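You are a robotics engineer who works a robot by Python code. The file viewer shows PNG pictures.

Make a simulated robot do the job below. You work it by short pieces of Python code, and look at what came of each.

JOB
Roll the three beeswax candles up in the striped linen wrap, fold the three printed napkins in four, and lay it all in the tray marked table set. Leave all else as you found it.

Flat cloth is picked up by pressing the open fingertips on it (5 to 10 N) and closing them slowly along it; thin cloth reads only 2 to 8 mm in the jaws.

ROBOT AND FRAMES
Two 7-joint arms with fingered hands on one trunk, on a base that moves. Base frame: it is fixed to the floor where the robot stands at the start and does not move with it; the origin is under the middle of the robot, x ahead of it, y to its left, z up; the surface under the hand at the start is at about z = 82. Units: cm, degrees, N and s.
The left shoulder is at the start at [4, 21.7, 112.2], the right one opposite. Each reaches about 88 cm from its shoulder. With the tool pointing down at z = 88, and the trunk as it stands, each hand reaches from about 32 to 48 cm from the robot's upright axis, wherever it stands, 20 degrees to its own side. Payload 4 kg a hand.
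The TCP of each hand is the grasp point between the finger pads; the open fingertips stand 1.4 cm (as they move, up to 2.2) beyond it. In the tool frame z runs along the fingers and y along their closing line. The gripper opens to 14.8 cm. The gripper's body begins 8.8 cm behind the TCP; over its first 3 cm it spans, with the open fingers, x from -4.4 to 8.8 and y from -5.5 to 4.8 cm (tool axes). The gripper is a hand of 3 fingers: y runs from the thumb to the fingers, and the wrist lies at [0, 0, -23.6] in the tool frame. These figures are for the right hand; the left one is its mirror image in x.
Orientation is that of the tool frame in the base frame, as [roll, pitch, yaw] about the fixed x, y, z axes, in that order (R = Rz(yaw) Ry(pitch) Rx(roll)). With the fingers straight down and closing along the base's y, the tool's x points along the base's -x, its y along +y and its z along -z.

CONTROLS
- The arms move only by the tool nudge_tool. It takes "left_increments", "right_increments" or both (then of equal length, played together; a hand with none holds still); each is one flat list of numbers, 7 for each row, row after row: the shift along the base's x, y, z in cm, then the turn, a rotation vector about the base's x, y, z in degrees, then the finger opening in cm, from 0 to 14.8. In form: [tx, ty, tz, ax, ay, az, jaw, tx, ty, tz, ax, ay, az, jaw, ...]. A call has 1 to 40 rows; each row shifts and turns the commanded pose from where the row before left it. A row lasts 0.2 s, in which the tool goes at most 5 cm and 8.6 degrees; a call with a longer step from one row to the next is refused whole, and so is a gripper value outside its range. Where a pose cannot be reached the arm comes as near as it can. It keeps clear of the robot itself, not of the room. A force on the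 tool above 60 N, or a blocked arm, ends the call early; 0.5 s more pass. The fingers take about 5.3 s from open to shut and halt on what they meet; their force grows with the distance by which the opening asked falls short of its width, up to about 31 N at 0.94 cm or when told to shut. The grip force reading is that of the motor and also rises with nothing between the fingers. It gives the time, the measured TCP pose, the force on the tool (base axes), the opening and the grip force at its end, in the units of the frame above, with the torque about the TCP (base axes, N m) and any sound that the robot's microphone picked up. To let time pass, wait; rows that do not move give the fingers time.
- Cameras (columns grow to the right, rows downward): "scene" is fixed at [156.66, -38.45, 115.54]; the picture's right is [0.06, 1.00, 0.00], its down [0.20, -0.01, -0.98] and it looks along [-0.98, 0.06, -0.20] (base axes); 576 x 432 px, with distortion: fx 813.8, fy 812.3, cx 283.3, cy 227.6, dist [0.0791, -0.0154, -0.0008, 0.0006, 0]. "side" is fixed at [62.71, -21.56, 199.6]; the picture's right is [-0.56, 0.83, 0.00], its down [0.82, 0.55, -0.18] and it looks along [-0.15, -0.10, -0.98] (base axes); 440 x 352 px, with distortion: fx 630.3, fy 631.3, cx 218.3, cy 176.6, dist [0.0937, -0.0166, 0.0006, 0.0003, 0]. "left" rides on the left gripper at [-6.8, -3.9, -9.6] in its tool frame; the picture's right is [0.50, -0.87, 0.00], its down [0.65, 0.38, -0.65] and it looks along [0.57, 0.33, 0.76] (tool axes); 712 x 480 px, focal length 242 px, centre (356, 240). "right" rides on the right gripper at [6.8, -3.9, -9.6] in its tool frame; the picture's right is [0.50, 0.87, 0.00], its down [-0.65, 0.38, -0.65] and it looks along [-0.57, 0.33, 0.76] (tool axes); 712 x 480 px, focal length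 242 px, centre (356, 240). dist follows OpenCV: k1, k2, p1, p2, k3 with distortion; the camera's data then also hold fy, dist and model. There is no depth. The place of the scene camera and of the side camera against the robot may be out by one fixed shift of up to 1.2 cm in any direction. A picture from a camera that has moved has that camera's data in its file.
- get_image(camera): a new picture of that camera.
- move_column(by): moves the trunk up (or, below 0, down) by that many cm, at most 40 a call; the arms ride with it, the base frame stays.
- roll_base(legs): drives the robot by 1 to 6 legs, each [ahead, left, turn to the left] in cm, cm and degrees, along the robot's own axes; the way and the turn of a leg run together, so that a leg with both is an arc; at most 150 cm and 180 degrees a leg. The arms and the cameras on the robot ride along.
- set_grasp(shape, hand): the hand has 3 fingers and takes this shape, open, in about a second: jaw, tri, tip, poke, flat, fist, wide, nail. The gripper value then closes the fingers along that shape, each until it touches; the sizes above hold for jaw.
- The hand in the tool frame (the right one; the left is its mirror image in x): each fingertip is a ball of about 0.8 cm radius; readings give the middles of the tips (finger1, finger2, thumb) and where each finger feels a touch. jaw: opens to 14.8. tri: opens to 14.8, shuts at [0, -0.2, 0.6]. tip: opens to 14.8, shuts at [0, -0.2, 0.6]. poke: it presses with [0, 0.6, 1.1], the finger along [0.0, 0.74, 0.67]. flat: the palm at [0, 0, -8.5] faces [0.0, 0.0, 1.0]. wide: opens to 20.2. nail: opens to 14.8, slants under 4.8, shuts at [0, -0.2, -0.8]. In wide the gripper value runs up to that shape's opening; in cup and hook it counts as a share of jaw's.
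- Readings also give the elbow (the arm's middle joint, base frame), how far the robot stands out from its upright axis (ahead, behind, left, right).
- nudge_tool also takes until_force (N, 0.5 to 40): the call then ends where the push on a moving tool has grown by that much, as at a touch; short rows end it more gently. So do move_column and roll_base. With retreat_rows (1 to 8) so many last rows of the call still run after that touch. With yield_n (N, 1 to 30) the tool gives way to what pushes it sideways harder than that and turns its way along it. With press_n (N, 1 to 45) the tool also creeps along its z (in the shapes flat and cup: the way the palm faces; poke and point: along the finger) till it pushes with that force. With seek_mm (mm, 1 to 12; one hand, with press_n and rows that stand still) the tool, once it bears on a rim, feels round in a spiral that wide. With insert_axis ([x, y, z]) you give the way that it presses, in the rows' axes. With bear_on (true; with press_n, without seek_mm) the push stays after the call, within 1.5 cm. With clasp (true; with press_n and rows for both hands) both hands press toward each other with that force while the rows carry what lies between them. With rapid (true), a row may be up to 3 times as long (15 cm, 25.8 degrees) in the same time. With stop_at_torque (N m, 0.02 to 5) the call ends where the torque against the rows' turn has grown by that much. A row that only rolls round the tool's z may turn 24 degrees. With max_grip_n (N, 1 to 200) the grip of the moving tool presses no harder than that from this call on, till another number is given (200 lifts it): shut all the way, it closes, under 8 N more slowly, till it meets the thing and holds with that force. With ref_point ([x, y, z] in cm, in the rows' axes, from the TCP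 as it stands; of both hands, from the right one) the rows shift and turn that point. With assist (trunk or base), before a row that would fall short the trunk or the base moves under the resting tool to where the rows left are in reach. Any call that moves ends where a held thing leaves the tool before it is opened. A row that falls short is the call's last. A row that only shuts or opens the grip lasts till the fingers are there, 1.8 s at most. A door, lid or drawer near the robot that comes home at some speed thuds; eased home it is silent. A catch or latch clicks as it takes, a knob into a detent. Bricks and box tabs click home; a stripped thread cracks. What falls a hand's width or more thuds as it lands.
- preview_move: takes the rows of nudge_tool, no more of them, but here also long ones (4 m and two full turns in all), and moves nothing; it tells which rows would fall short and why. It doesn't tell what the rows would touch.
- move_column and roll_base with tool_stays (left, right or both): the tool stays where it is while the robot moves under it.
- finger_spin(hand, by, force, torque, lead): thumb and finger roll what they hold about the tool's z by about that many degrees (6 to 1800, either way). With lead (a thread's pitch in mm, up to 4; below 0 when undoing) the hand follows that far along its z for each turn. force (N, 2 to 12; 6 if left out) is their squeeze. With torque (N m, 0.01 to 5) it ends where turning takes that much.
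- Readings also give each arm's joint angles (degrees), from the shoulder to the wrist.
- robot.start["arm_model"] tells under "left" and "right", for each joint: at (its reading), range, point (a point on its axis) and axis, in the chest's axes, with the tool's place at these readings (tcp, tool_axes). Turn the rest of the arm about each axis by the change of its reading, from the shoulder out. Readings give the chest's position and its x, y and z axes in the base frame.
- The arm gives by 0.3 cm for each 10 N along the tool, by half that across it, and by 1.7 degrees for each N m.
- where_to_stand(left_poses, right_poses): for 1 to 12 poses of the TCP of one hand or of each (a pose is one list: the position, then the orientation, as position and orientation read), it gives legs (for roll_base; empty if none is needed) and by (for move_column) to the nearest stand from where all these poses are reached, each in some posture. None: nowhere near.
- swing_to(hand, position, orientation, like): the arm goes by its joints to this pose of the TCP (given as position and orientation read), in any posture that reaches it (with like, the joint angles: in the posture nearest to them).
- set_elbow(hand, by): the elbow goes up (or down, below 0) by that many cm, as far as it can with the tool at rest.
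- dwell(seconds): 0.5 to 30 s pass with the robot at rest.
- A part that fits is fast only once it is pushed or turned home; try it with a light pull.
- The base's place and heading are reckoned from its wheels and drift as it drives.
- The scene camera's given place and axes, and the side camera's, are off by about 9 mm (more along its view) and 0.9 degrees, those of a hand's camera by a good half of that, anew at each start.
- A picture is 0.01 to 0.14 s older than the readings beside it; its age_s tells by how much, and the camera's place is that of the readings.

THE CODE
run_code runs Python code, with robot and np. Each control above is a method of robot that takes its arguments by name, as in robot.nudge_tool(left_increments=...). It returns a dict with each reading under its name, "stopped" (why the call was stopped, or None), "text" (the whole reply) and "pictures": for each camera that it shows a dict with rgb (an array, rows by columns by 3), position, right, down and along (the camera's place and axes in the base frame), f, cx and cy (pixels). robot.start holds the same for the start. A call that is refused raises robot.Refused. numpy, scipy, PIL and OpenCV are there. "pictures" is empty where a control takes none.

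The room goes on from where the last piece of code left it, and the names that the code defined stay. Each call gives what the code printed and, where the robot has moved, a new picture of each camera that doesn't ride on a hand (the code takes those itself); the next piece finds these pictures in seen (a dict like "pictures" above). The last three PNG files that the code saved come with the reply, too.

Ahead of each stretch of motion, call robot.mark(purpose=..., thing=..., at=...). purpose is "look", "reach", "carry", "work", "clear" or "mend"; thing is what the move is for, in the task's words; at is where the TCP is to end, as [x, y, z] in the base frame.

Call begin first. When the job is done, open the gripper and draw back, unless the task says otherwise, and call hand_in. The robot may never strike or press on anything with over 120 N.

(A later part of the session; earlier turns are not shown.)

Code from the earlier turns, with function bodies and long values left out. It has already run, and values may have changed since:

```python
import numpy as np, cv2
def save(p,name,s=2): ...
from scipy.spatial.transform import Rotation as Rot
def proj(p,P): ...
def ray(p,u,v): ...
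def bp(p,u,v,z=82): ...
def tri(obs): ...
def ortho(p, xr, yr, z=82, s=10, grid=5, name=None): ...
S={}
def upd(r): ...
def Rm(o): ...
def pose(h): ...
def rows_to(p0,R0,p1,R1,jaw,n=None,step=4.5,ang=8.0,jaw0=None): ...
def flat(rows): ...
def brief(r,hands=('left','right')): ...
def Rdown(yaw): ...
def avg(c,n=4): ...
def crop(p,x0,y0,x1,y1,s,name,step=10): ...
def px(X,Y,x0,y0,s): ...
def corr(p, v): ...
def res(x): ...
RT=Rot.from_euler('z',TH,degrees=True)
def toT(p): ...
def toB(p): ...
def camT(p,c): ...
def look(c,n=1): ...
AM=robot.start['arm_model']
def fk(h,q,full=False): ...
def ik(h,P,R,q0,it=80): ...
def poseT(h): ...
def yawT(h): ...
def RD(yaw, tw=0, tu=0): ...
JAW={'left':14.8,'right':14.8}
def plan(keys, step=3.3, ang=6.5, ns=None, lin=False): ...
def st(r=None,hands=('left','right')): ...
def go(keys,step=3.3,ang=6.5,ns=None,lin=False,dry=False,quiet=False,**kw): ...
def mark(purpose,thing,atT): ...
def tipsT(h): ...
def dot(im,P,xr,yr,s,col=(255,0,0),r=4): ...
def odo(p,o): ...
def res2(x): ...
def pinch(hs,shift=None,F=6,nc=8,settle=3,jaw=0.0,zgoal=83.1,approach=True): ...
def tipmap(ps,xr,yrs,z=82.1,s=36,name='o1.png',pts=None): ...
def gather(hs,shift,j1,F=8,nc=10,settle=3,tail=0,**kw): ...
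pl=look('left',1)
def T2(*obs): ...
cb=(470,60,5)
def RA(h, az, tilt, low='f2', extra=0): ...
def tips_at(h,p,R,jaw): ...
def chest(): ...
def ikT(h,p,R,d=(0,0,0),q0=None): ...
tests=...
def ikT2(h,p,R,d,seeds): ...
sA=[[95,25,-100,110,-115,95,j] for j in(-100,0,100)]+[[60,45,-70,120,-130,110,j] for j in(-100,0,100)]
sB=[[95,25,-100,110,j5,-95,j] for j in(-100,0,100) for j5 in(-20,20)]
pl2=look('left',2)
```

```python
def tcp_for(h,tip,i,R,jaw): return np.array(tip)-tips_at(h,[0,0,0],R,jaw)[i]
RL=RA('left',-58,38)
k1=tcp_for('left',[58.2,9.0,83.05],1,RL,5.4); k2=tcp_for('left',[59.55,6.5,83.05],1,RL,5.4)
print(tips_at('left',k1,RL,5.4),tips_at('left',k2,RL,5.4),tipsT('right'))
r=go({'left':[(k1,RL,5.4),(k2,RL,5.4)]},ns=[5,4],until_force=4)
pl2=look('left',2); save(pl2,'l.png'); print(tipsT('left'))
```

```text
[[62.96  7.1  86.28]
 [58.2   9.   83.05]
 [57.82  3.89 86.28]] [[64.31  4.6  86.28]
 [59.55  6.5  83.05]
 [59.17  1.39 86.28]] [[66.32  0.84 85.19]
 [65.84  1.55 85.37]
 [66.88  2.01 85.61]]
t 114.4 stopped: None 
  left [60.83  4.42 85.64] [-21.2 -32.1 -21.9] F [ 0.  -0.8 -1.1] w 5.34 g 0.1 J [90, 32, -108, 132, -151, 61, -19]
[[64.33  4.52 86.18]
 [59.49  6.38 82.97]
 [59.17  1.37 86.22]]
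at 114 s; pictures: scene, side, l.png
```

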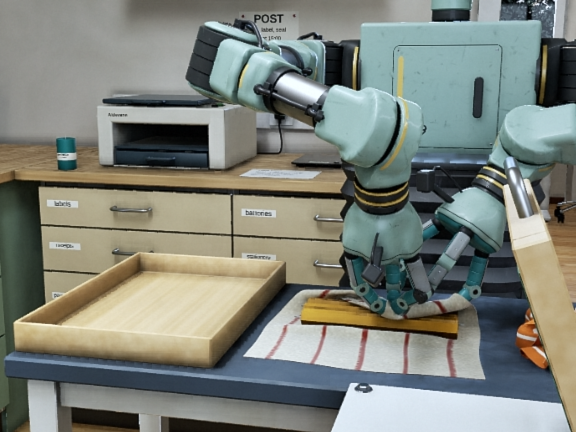

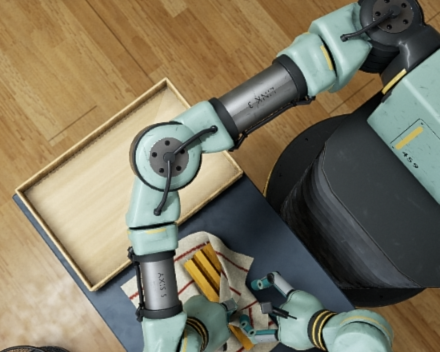

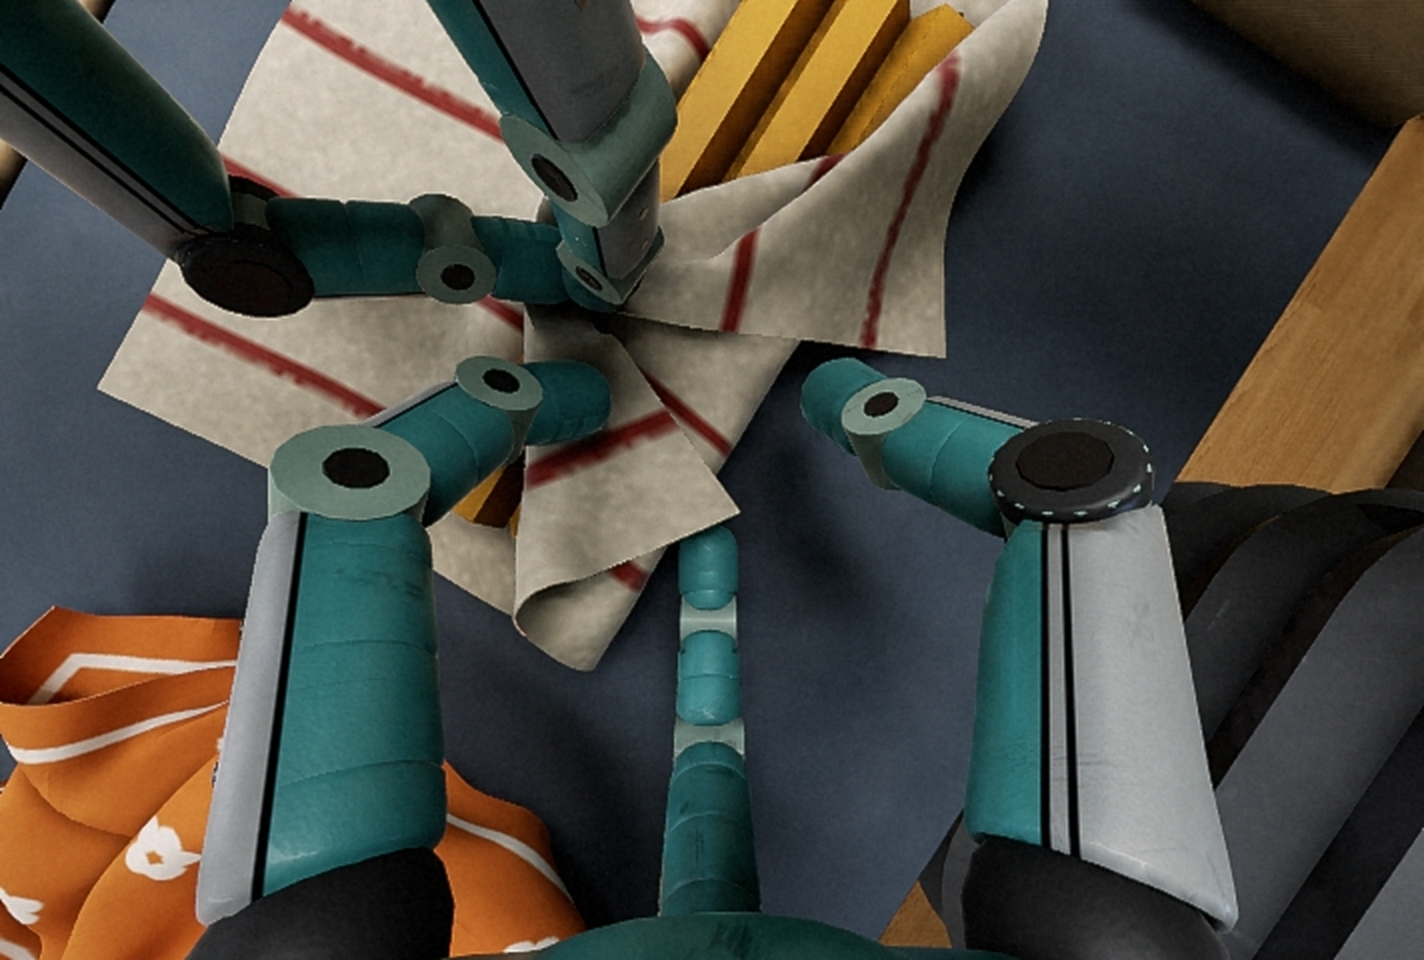

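```python
def close(hs,shift=None,j1=0.0,nc=None,tail=3,**kw):
    args={}
    nc=nc or int(np.ceil(max(abs(JAW[h]-j1) for h in hs)/0.5))
    for h in hs:
        d=toB(shift[h]) if shift else np.zeros(3); j0=JAW[h]
        args[h+'_increments']=flat([list(d/nc)+[0,0,0,j0+(j1-j0)*(i+1)/nc] for i in range(nc)]+[[0]*6+[j1]]*tail); JAW[h]=j1
    r=upd(robot.nudge_tool(**args,**kw)); st(r,hs)
    for h in hs: print(h,S[h+'_fingertips'],r.get(h+'_touch'),tipsT(h).mean(0))
    return r
mark('work','corner of the striped linen wrap',[61.1,6.3,85.9])
r=close(['left'],{'left':[0.25,1.9,0.25]})
pl2=look('left',2); save(pl2,'l.png')
```

```text
t 117.3 stopped: None 
  left [61.02  6.31 85.91] [-21.2 -32.1 -21.9] F [-0.3 -1.4 -1.2] w 1.46 g 31.0 J [91, 36, -108, 133, -149, 59, -21]
left [[-0.64, 0.07, 0.07], [0.52, 0.15, 0.1], [-0.01, -0.81, 0.17]] None [60.99  6.08 85.9 ]
at 118 s; pictures: scene, side, l.png
```

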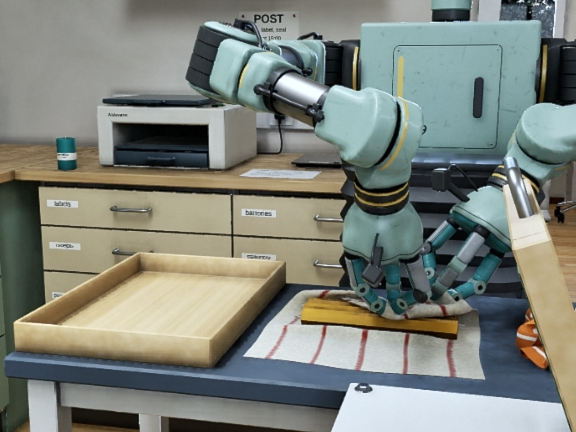

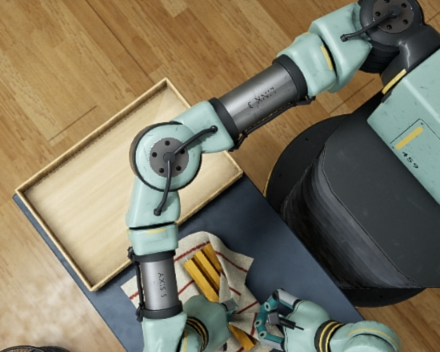

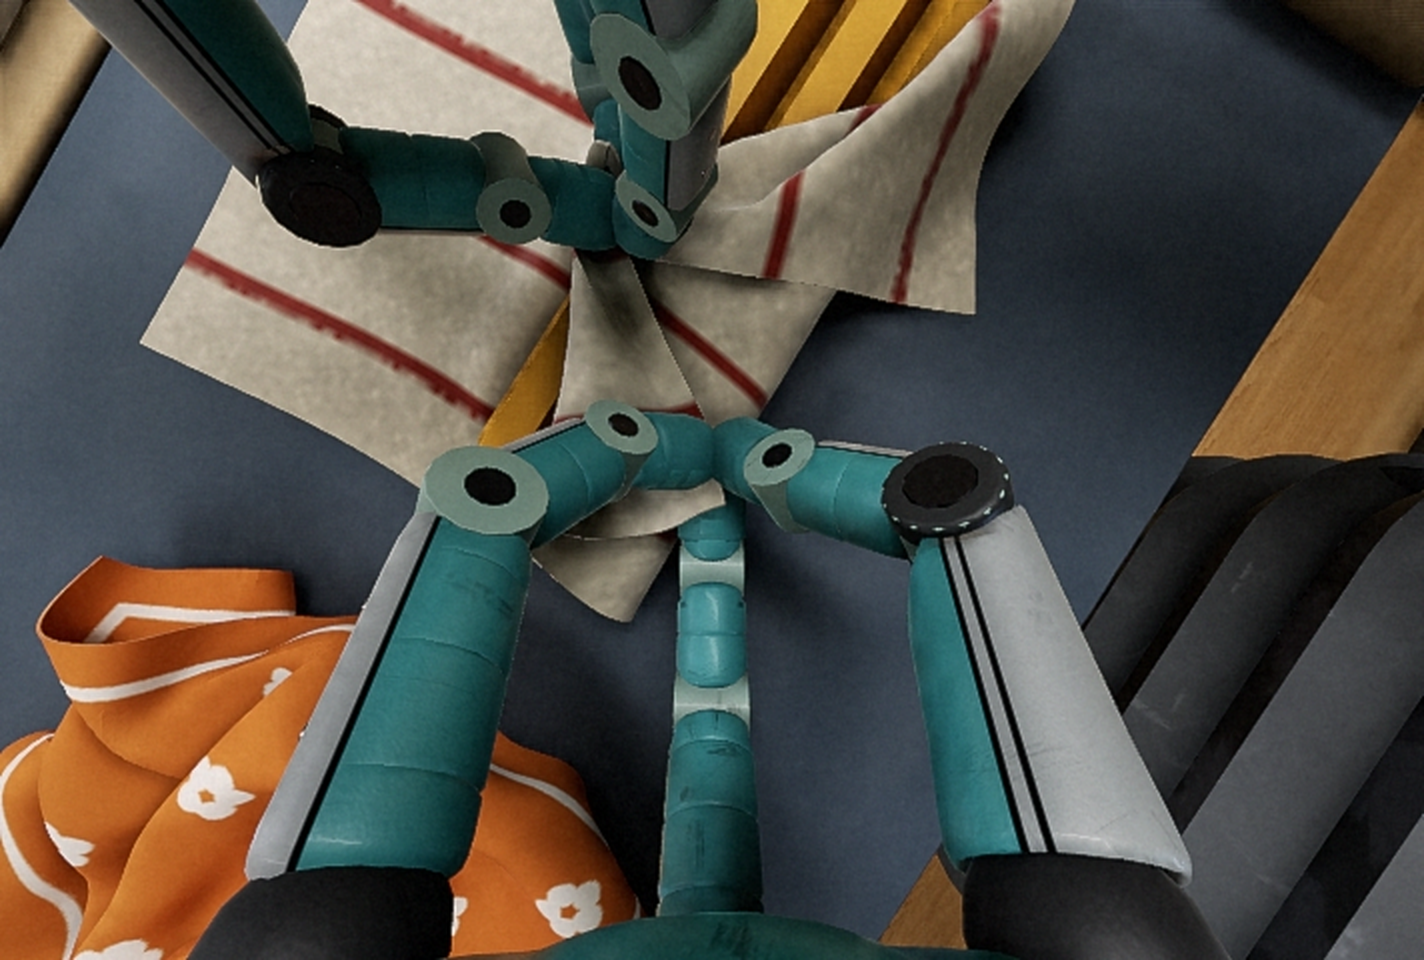

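```python
mark('work','striped linen wrap',[68,11.2,85.3])
yl=-58+180-150
r=go({'left':[([63.5,9.5,88.6],RD(yl+10,-3,25),0),([68,11.2,85.6],RD(yl+20,15,18),0)]},ns=[5,5])
pl2=look('left',2); save(pl2,'l.png'); sc=look('scene',2); crop(sc,240,200,520,400,5,'a.png')
```

```text
t 120.7 stopped: None 
  left [68.01 11.17 85.61] [-20.4  12.1 -10.4] F [ 0.6 -1.1  1.8] w 1.32 g 31.1 J [96, 25, -110, 85, -81, 79, -71]
at 121 s; pictures: scene, side, l.png, a.png
```

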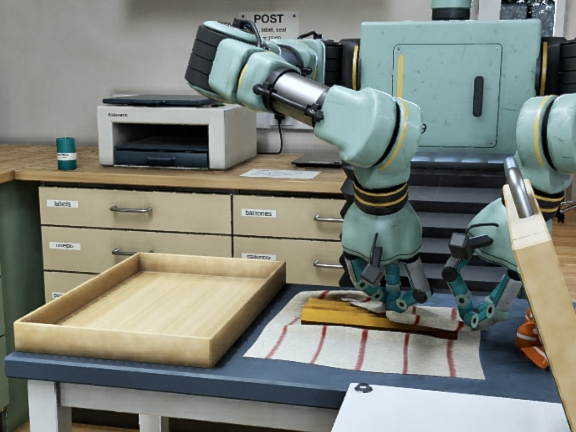

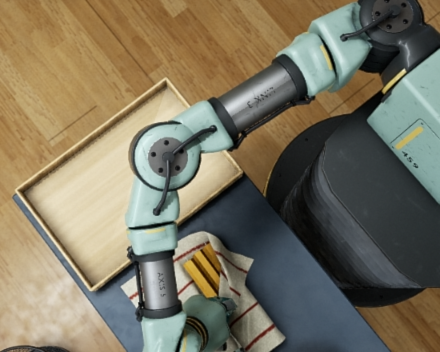

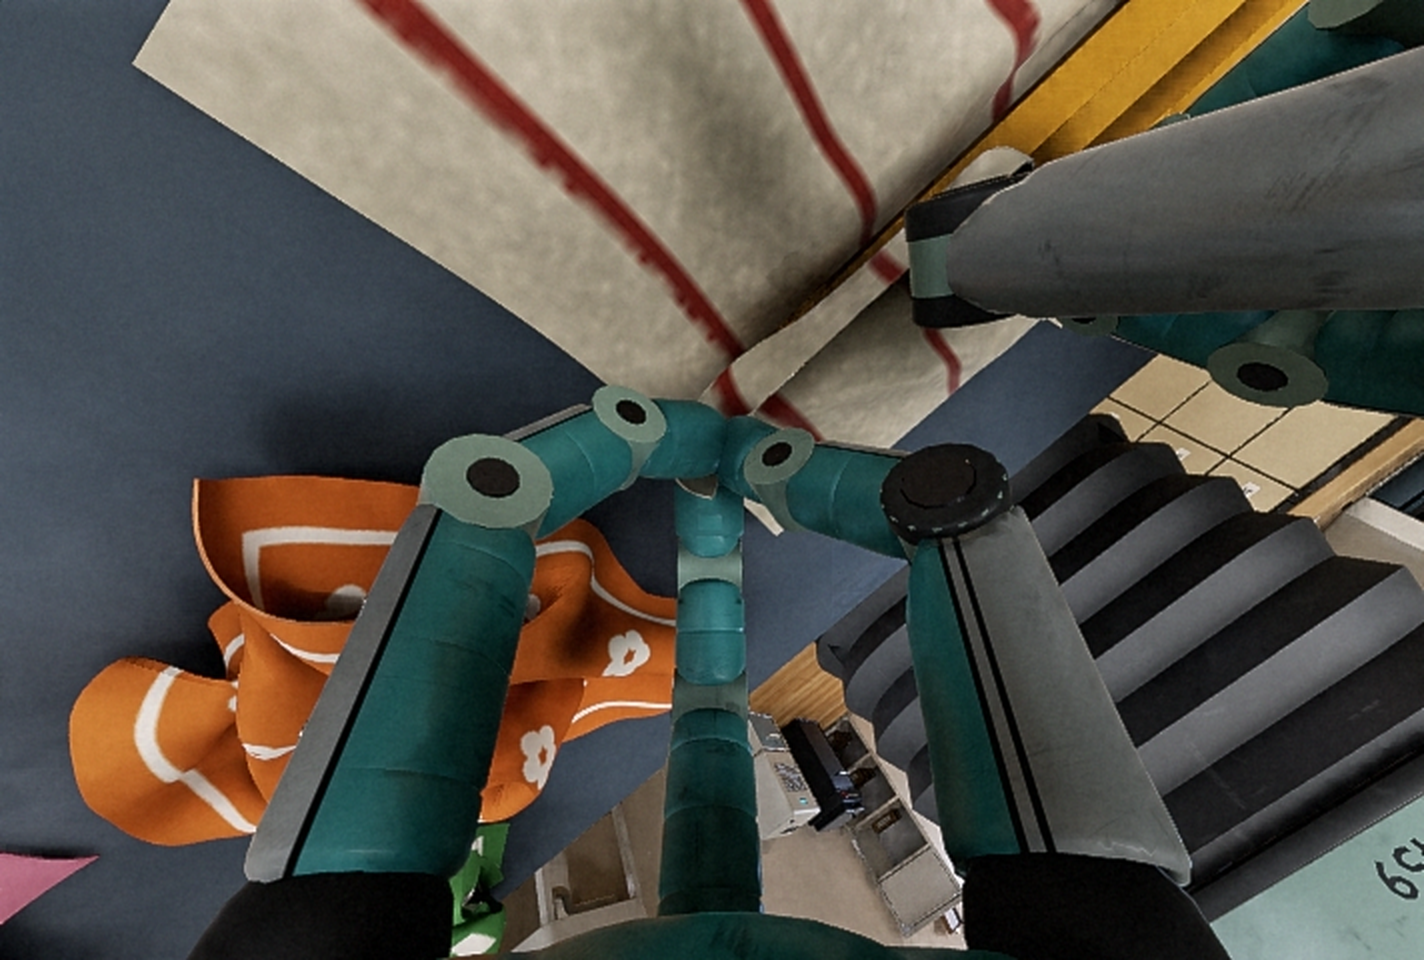

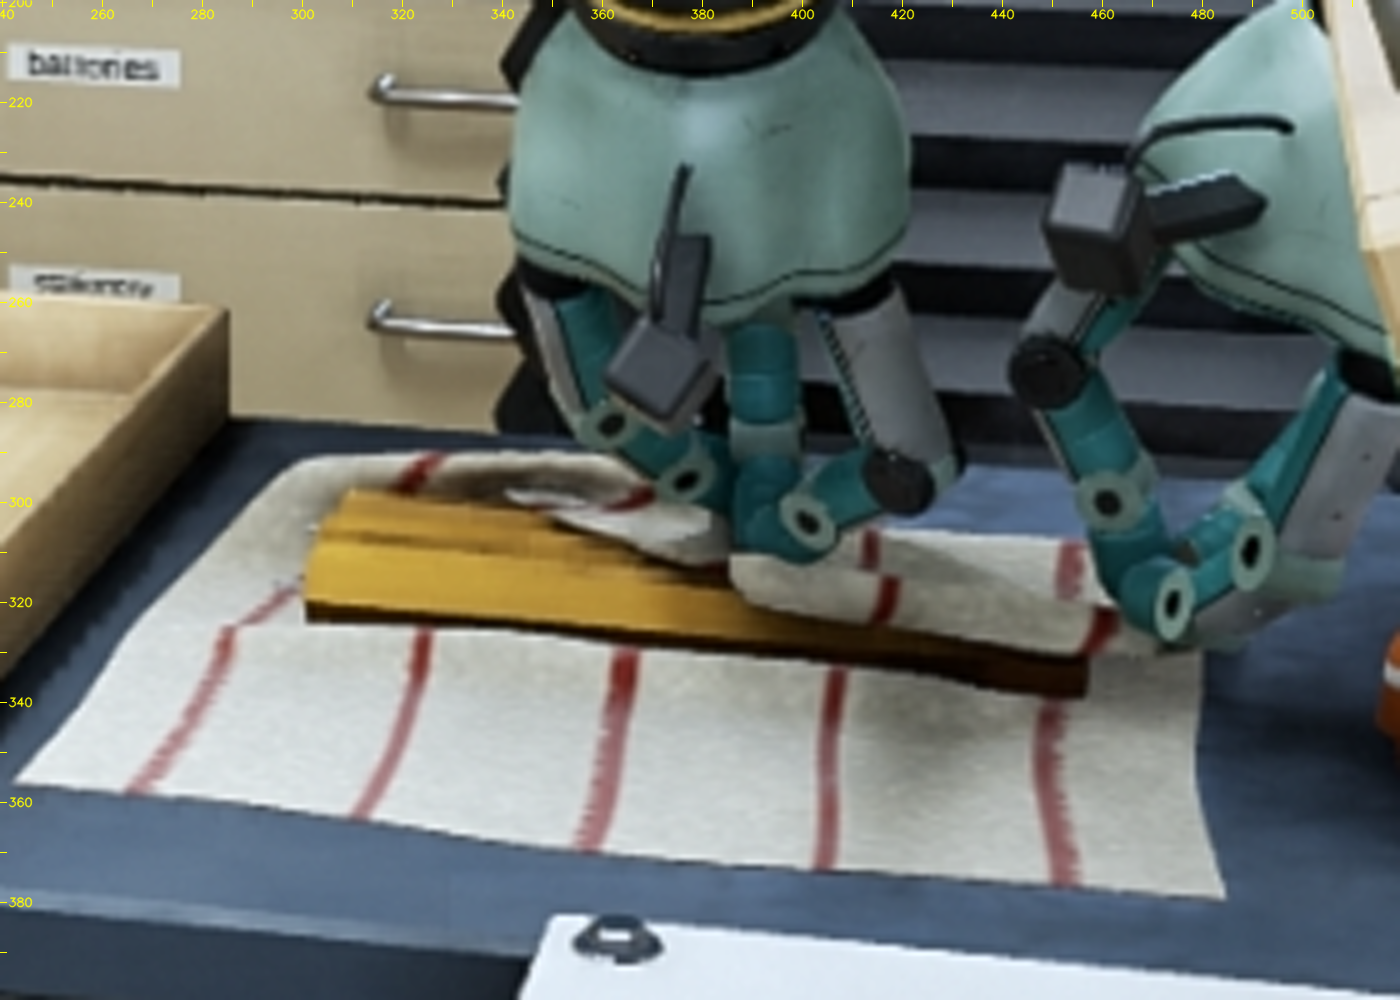

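```python
print(S['right_fingertips'],S['right_width'],S['right_grasp_force'])
mark('clear','striped linen wrap',[65,-2,90])
r=go({'right':[([66.2,0.3,86.3],None,3.0),([65,-2,90.5],RD(160,10,-8),4.5)]},ns=[5,4])
mark('reach','corner of the striped linen wrap',[58,-9,88])
r=go({'right':[([58.5,-9,88],RA('right',58,30),5.0)]},ang=7.5)
pr=look('right',2); save(pr,'r.png'); sd=look('side',2); sc=look('scene',2); crop(sc,240,200,520,400,5,'a.png'); tipmap([('right',pr)],(52,72),[(-16,10)],z=83.5)
```

```text
[[-0.68, -0.12, 0.26], [-0.64, -1.21, 0.45], [-0.05, -1.82, -0.13]] 1.44 31.3
t 123.9 stopped: None 
  right [64.97 -2.02 90.47] [ -4.2 -12.4 160.2] F [ 1.2 -0.9  0.5] w 4.52 g 0.1 J [99, 26, -101, 98, -98, 93, -30]
t 126.2 stopped: None 
  right [58.59 -9.   88.02] [ -16.1   26.  -155.5] F [1.6 0.7 0.1] w 4.98 g 0.0 J [94, 57, -104, 139, -129, 63, -47]
at 126 s; pictures: scene, side, r.png, a.png, o1.png
```

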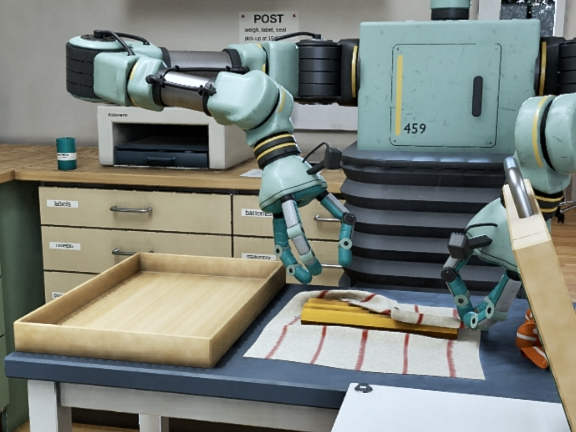

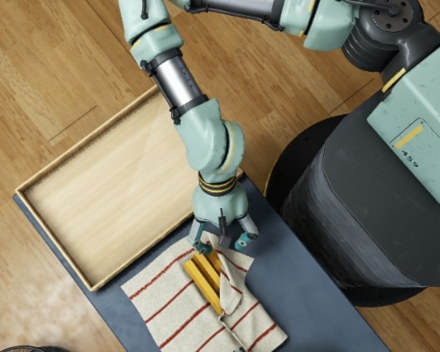

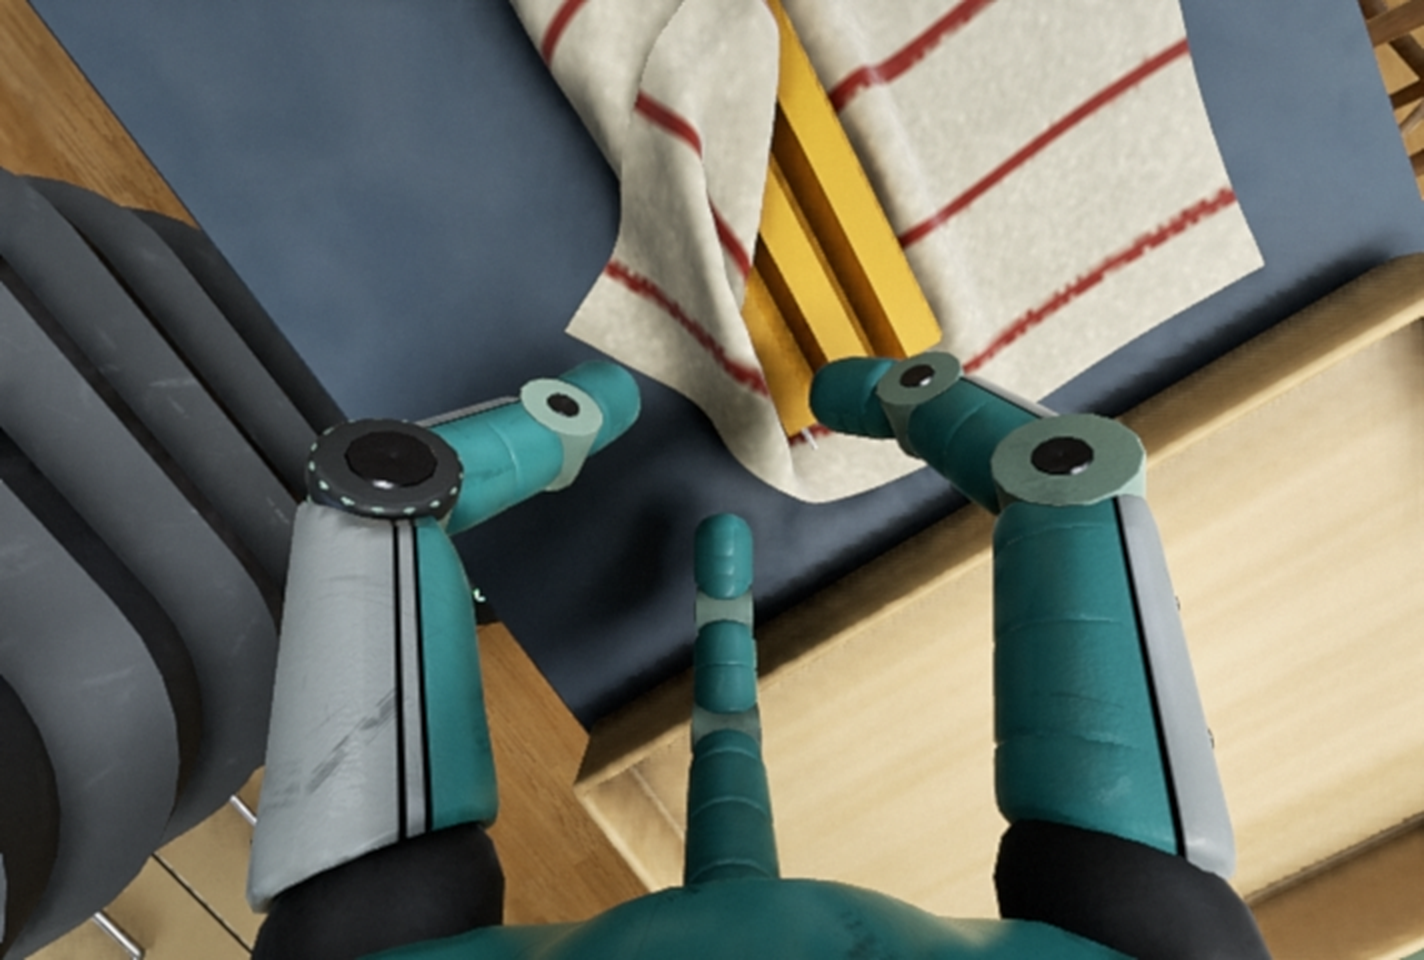

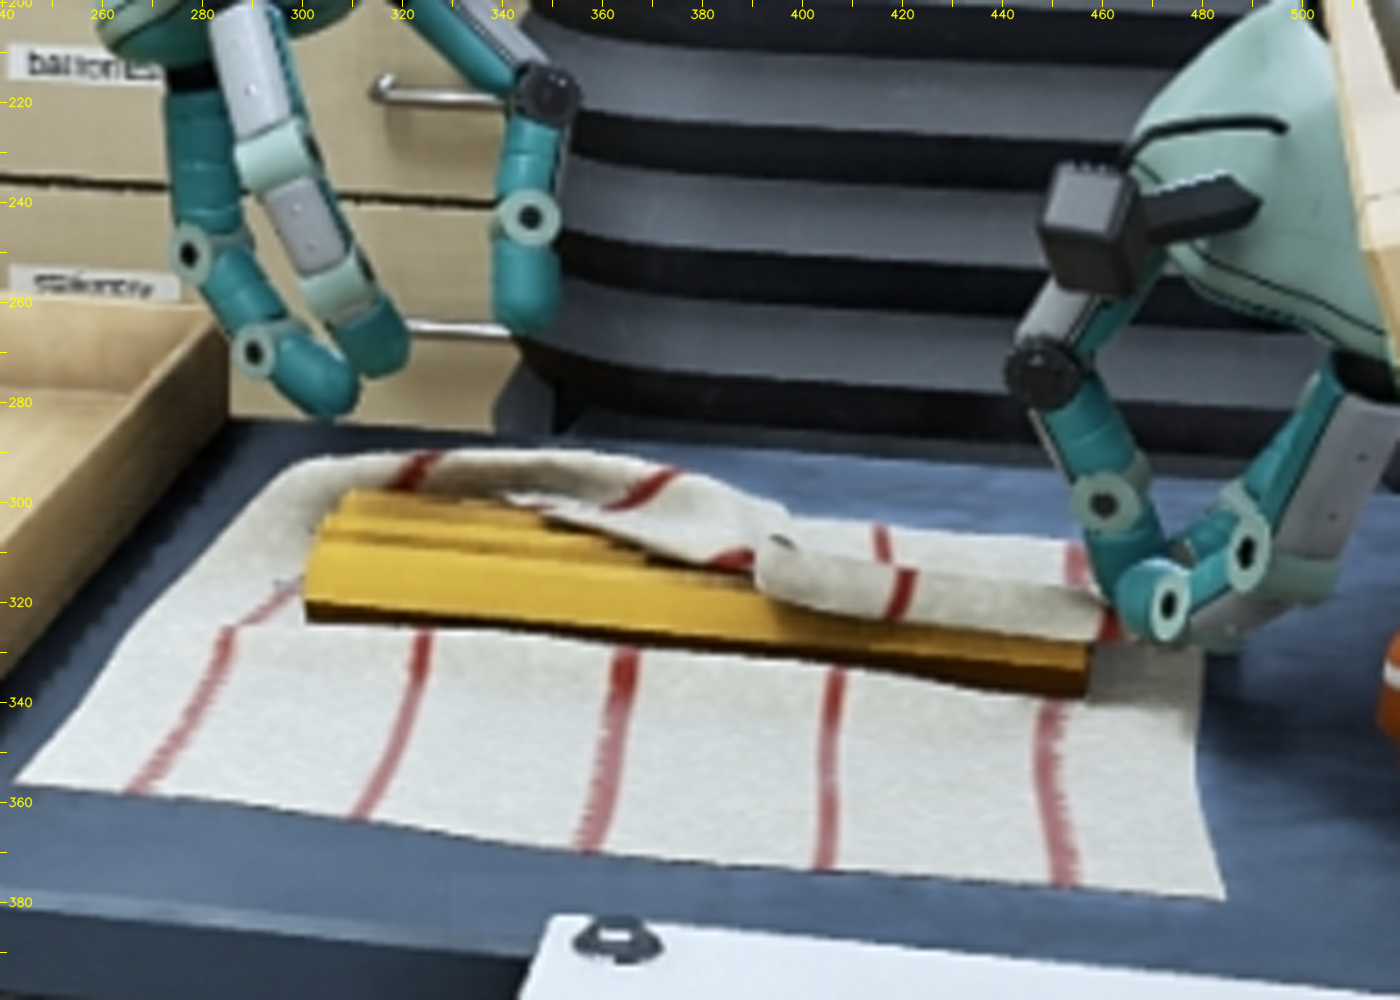

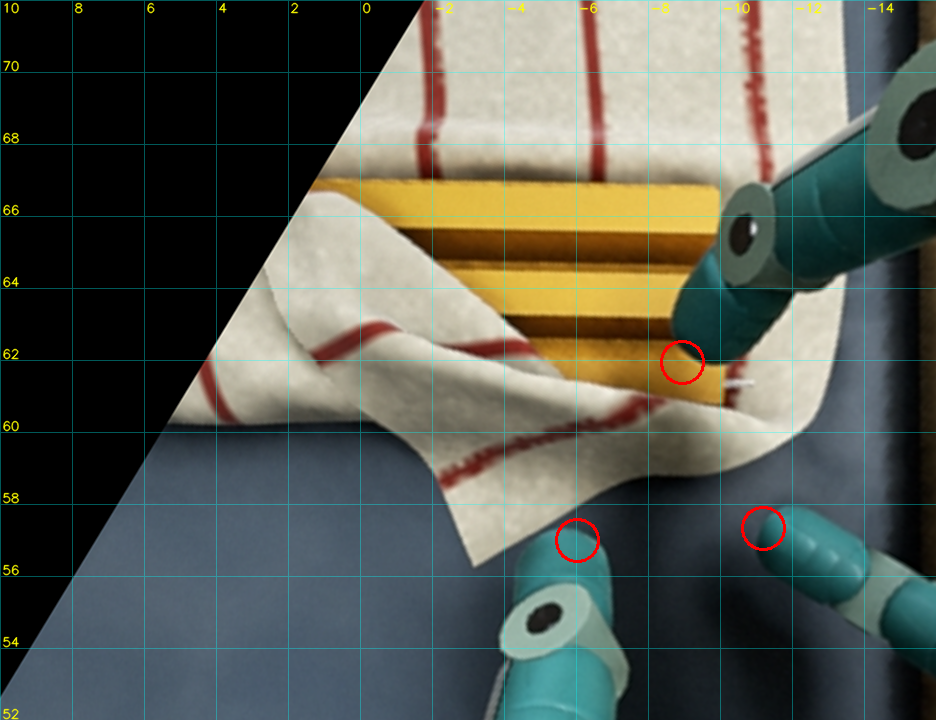

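```python
def curve3(pA,ptsA,pB,polyB,zs=np.arange(82,95,0.05)):
    # for each pixel in A find the height where it falls on the polyline in B
    polyB=np.array(polyB,float); dense=np.concatenate([np.linspace(polyB[i],polyB[i+1],40) for i in range(len(polyB)-1)])
    for a in ptsA:
        Ps=np.array([bp(pA,*a,z) for z in zs]); uv=proj(pB,Ps)
        d=np.linalg.norm(uv[:,None]-dense[None],axis=2).min(1); i=np.nanargmin(d); print(Ps[i].round(2),round(d[i],1))
curve3(pr,[px(x_,y_,0,0,2) for x_,y_ in[(640,374),(680,392),(705,412),(730,452),(765,483),(800,499),(835,500)]],pl,[px(x_,y_,*cb) for x_,y_ in[(585,853),(640,870),(700,905),(760,940),(810,963),(880,970),(905,955),(950,900)]],zs=np.arange(82,87,0.05))
```

```text
[57.56 -5.56 83.05] 7.9
[58.37 -6.78 82.4 ] 0.1
[58.79 -7.8  84.1 ] 0.1
[58.78 -9.44 83.5 ] 0.0
[ 59.25 -10.85  84.25] 0.0
[ 59.98 -11.98  84.15] 0.2
[ 61.07 -12.95  83.25] 0.3
at 126 s; pictures: none, as the robot has not moved
```

```python
RR=RA('right',58,36)
ks=[tcp_for('right',t,1,RR,5.4) for t in([57.2,-9.8,83.1],[58.9,-8.2,83.0],[58.8,-5.6,83.0])]
print([tips_at('right',k,RR,5.4) for k in ks])
r=go({'right':[(k,RR,5.4) for k in ks]},ns=[4,3,4],until_force=4)
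pr=look('right',2); save(pr,'r.png'); print(tipsT('right'))
```

```text
[array([[62.02, -7.8 , 86.19],
       [57.2 , -9.8 , 83.1 ],
       [56.88, -4.59, 86.19]]), array([[63.72, -6.2 , 86.09],
       [58.9 , -8.2 , 83.  ],
       [58.58, -2.99, 86.09]]), array([[63.62, -3.6 , 86.09],
       [58.8 , -5.6 , 83.  ],
       [58.48, -0.39, 86.09]])]
t 130.5 stopped: None 
  right [60.   -3.42 85.5 ] [ -19.9   30.4 -157.3] F [1.7 0.4 1.2] w 5.4 g 0.1 J [86, 49, -103, 136, -142, 60, -36]
[[63.37 -3.43 85.95]
 [58.73 -5.54 82.93]
 [58.36 -0.35 86.01]]
at 131 s; pictures: scene, side, r.png
```

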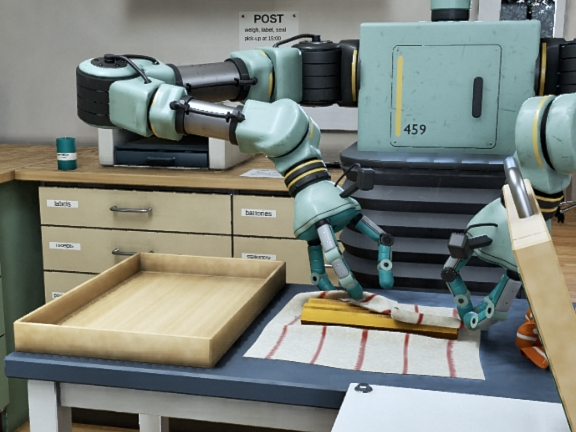

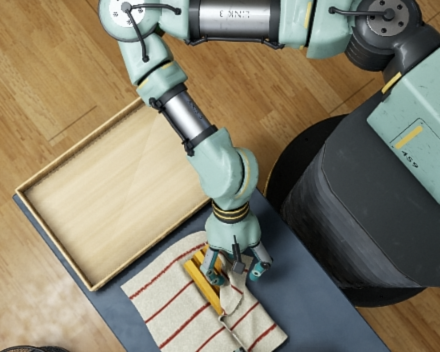

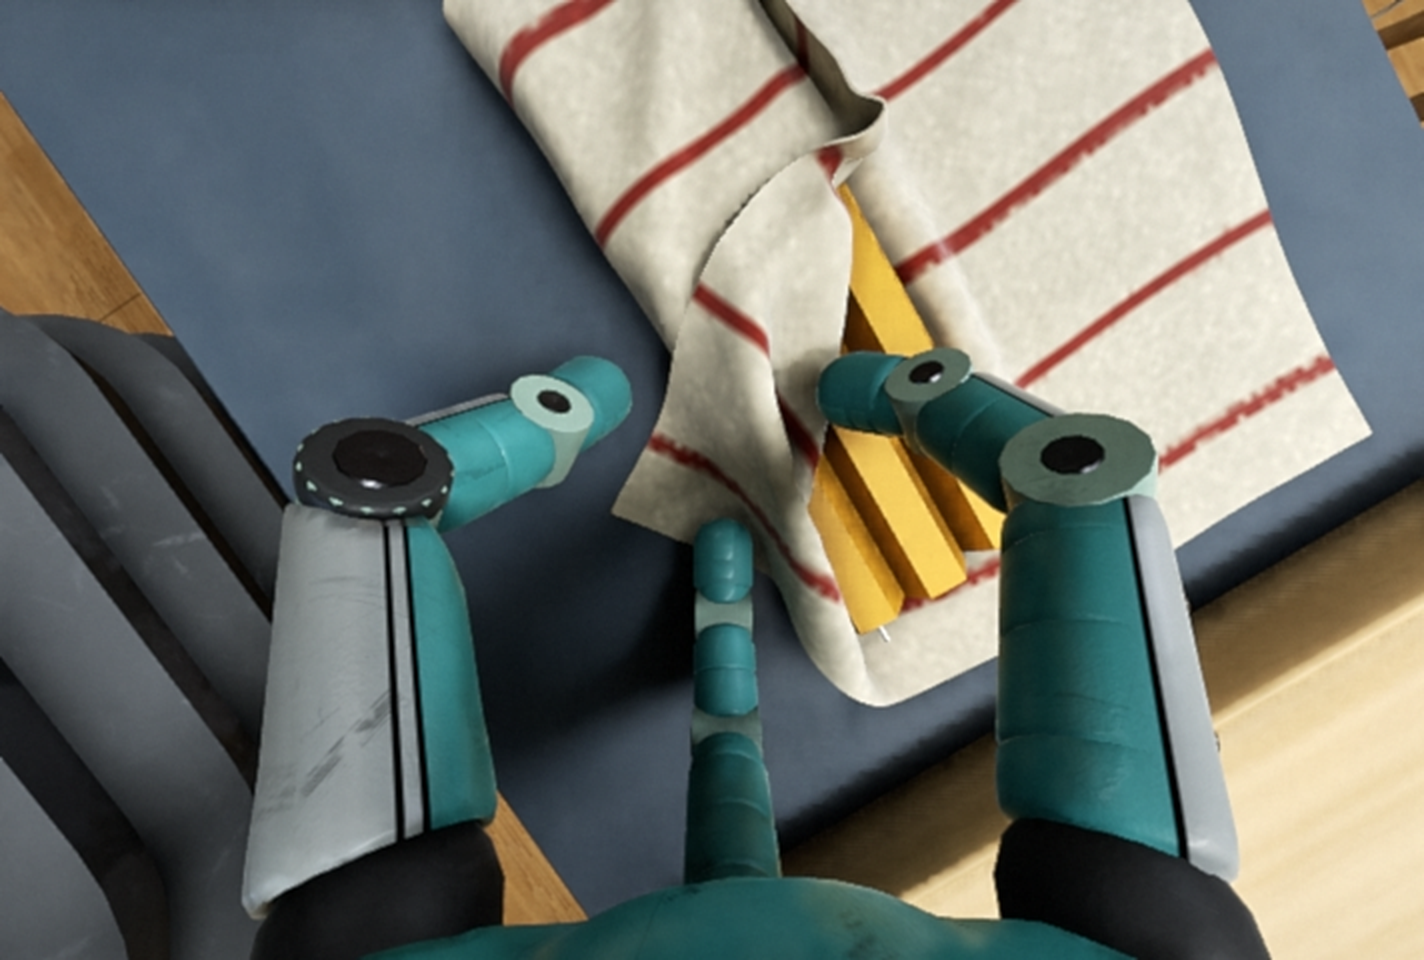

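```python
RR=RD(163,4)
k=tcp_for('right',[57.2,-3.5,83.6],2,RR,6); print(k,tips_at('right',k,RR,6))
mark('mend','corner of the striped linen wrap',k)
r=go({'right':[([58,-6,87.5],RA('right',30,15),6),(k,RR,6)]},ns=[5,5])
pr=look('right',2); save(pr,'r.png'); print(tipsT('right')); tipmap([('right',pr)],(50,66),[(-16,6)],z=82.4)
```

```text
[56.13 -7.13 84.28] [[58.68 -9.91 83.5 ]
 [52.4  -7.99 83.94]
 [57.2  -3.5  83.6 ]]
t 133.1 stopped: None 
  right [56.12 -7.09 84.33] [  1.5  -3.8 163. ] F [0.4 0.2 0.2] w 5.96 g 0.0 J [92, 33, -101, 124, -120, 98, -12]
[[58.55 -9.87 83.55]
 [52.41 -7.95 83.97]
 [57.22 -3.49 83.61]]
at 133 s; pictures: scene, side, r.png, o1.png
```

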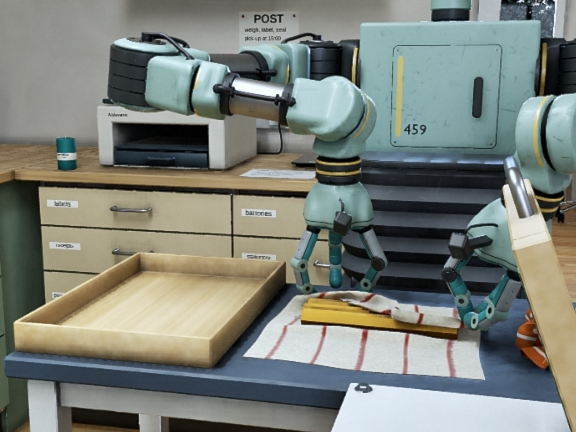

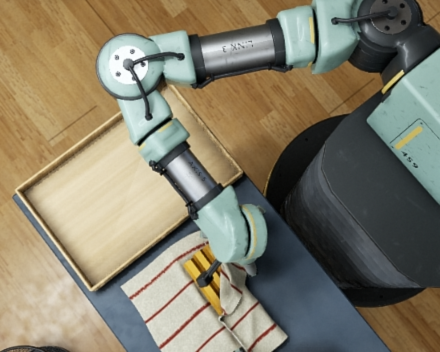

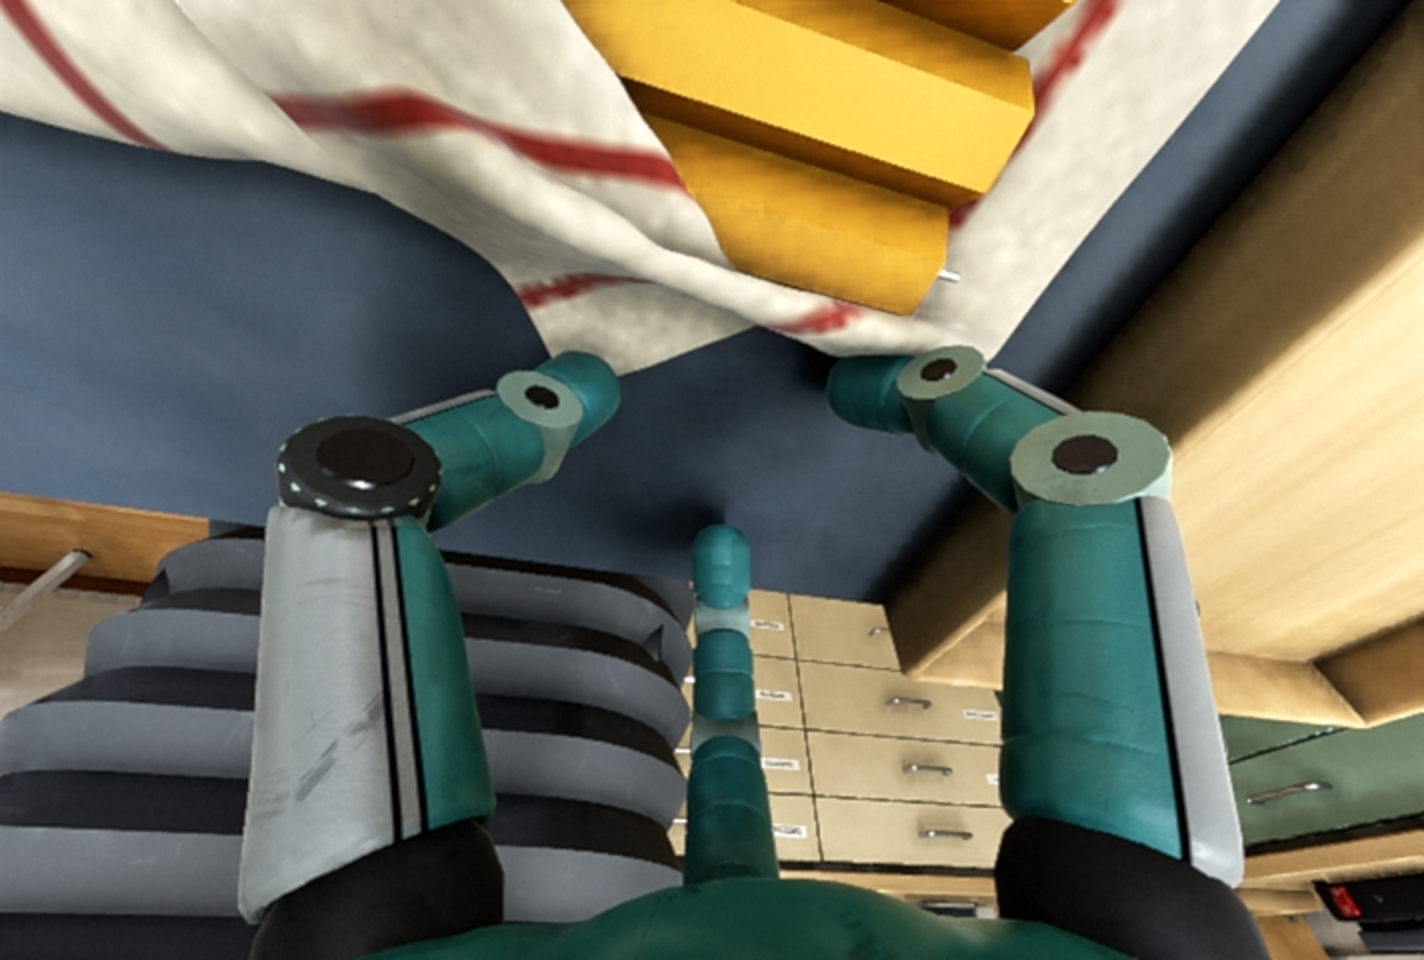

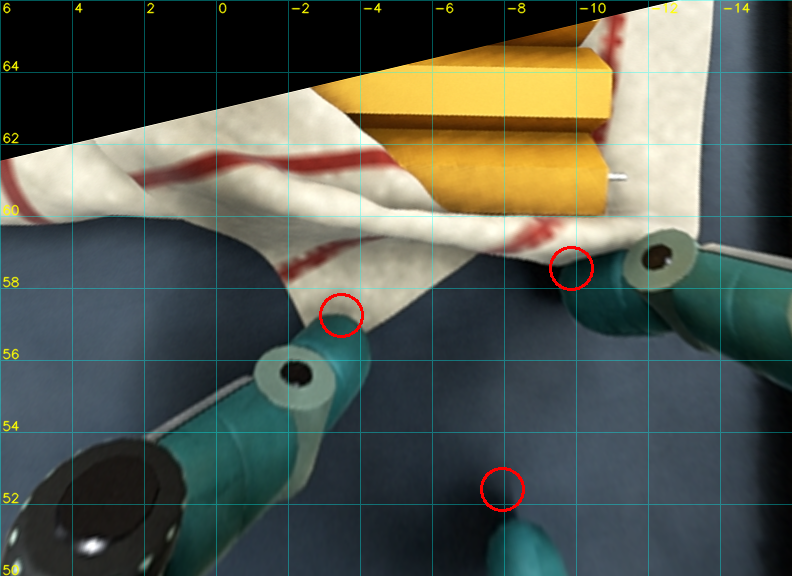

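```python
mark('clear','striped linen wrap',[68.3,11,84.3])
r=go({'left':[([68.4,10.8,84.4],None,0),([68.6,11.2,84.6],None,3.0),([68,12,89],None,5.0)],
      'right':[([55.6,-7.6,87],None,6),([56,-13,91],RD(170,0,-12),6),([58,-15,93],RD(190,0,-20),6)]},ns=[3,5,4])
RL=RD(-50)
RL=Rot.from_rotvec(np.array([np.sin(np.radians(-20)),-np.cos(np.radians(-20)),0])*30,degrees=True)*Rdown(-50)
k=tcp_for('left',[57.2,-3.4,85.0],2,RL,6); print(k,tips_at('left',k,RL,6))
mark('reach','corner of the striped linen wrap',k)
go({'left':[([62,4,90],RD(-30,-10,12),6),(k,RL,6)]},ang=7.5,dry=True)
sd=look('side',2); pr=look('right',2); save(pr,'r.png'); sc=look('scene',2); crop(sc,240,200,520,400,5,'a.png')
```

```text
t 136.5 stopped: None 
  left [68.   11.91 89.04] [-20.2  12.1 -10.3] F [-0.1 -0.9  1.4] w 5.02 g 0.2 J [100, 26, -109, 86, -80, 83, -72]
  right [ 58.05 -15.06  92.96] [ -19.8    3.5 -170.9] F [1.1 0.1 0.4] w 5.96 g 0.1 J [96, 60, -92, 126, -102, 87, -61]
[59.59 -0.77 86.47] [[62.96 -2.   87.85]
 [59.45  2.78 85.  ]
 [57.2  -3.4  85.  ]]
9 rows; every row is in reach
left fingertips at the last pose, as now bent (base frame): [[59.1, -20.2, 87.5], [57.4, -15.3, 85.0], [54.0, -19.9, 85.1]]
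at 137 s; pictures: scene, side, r.png, a.png
```

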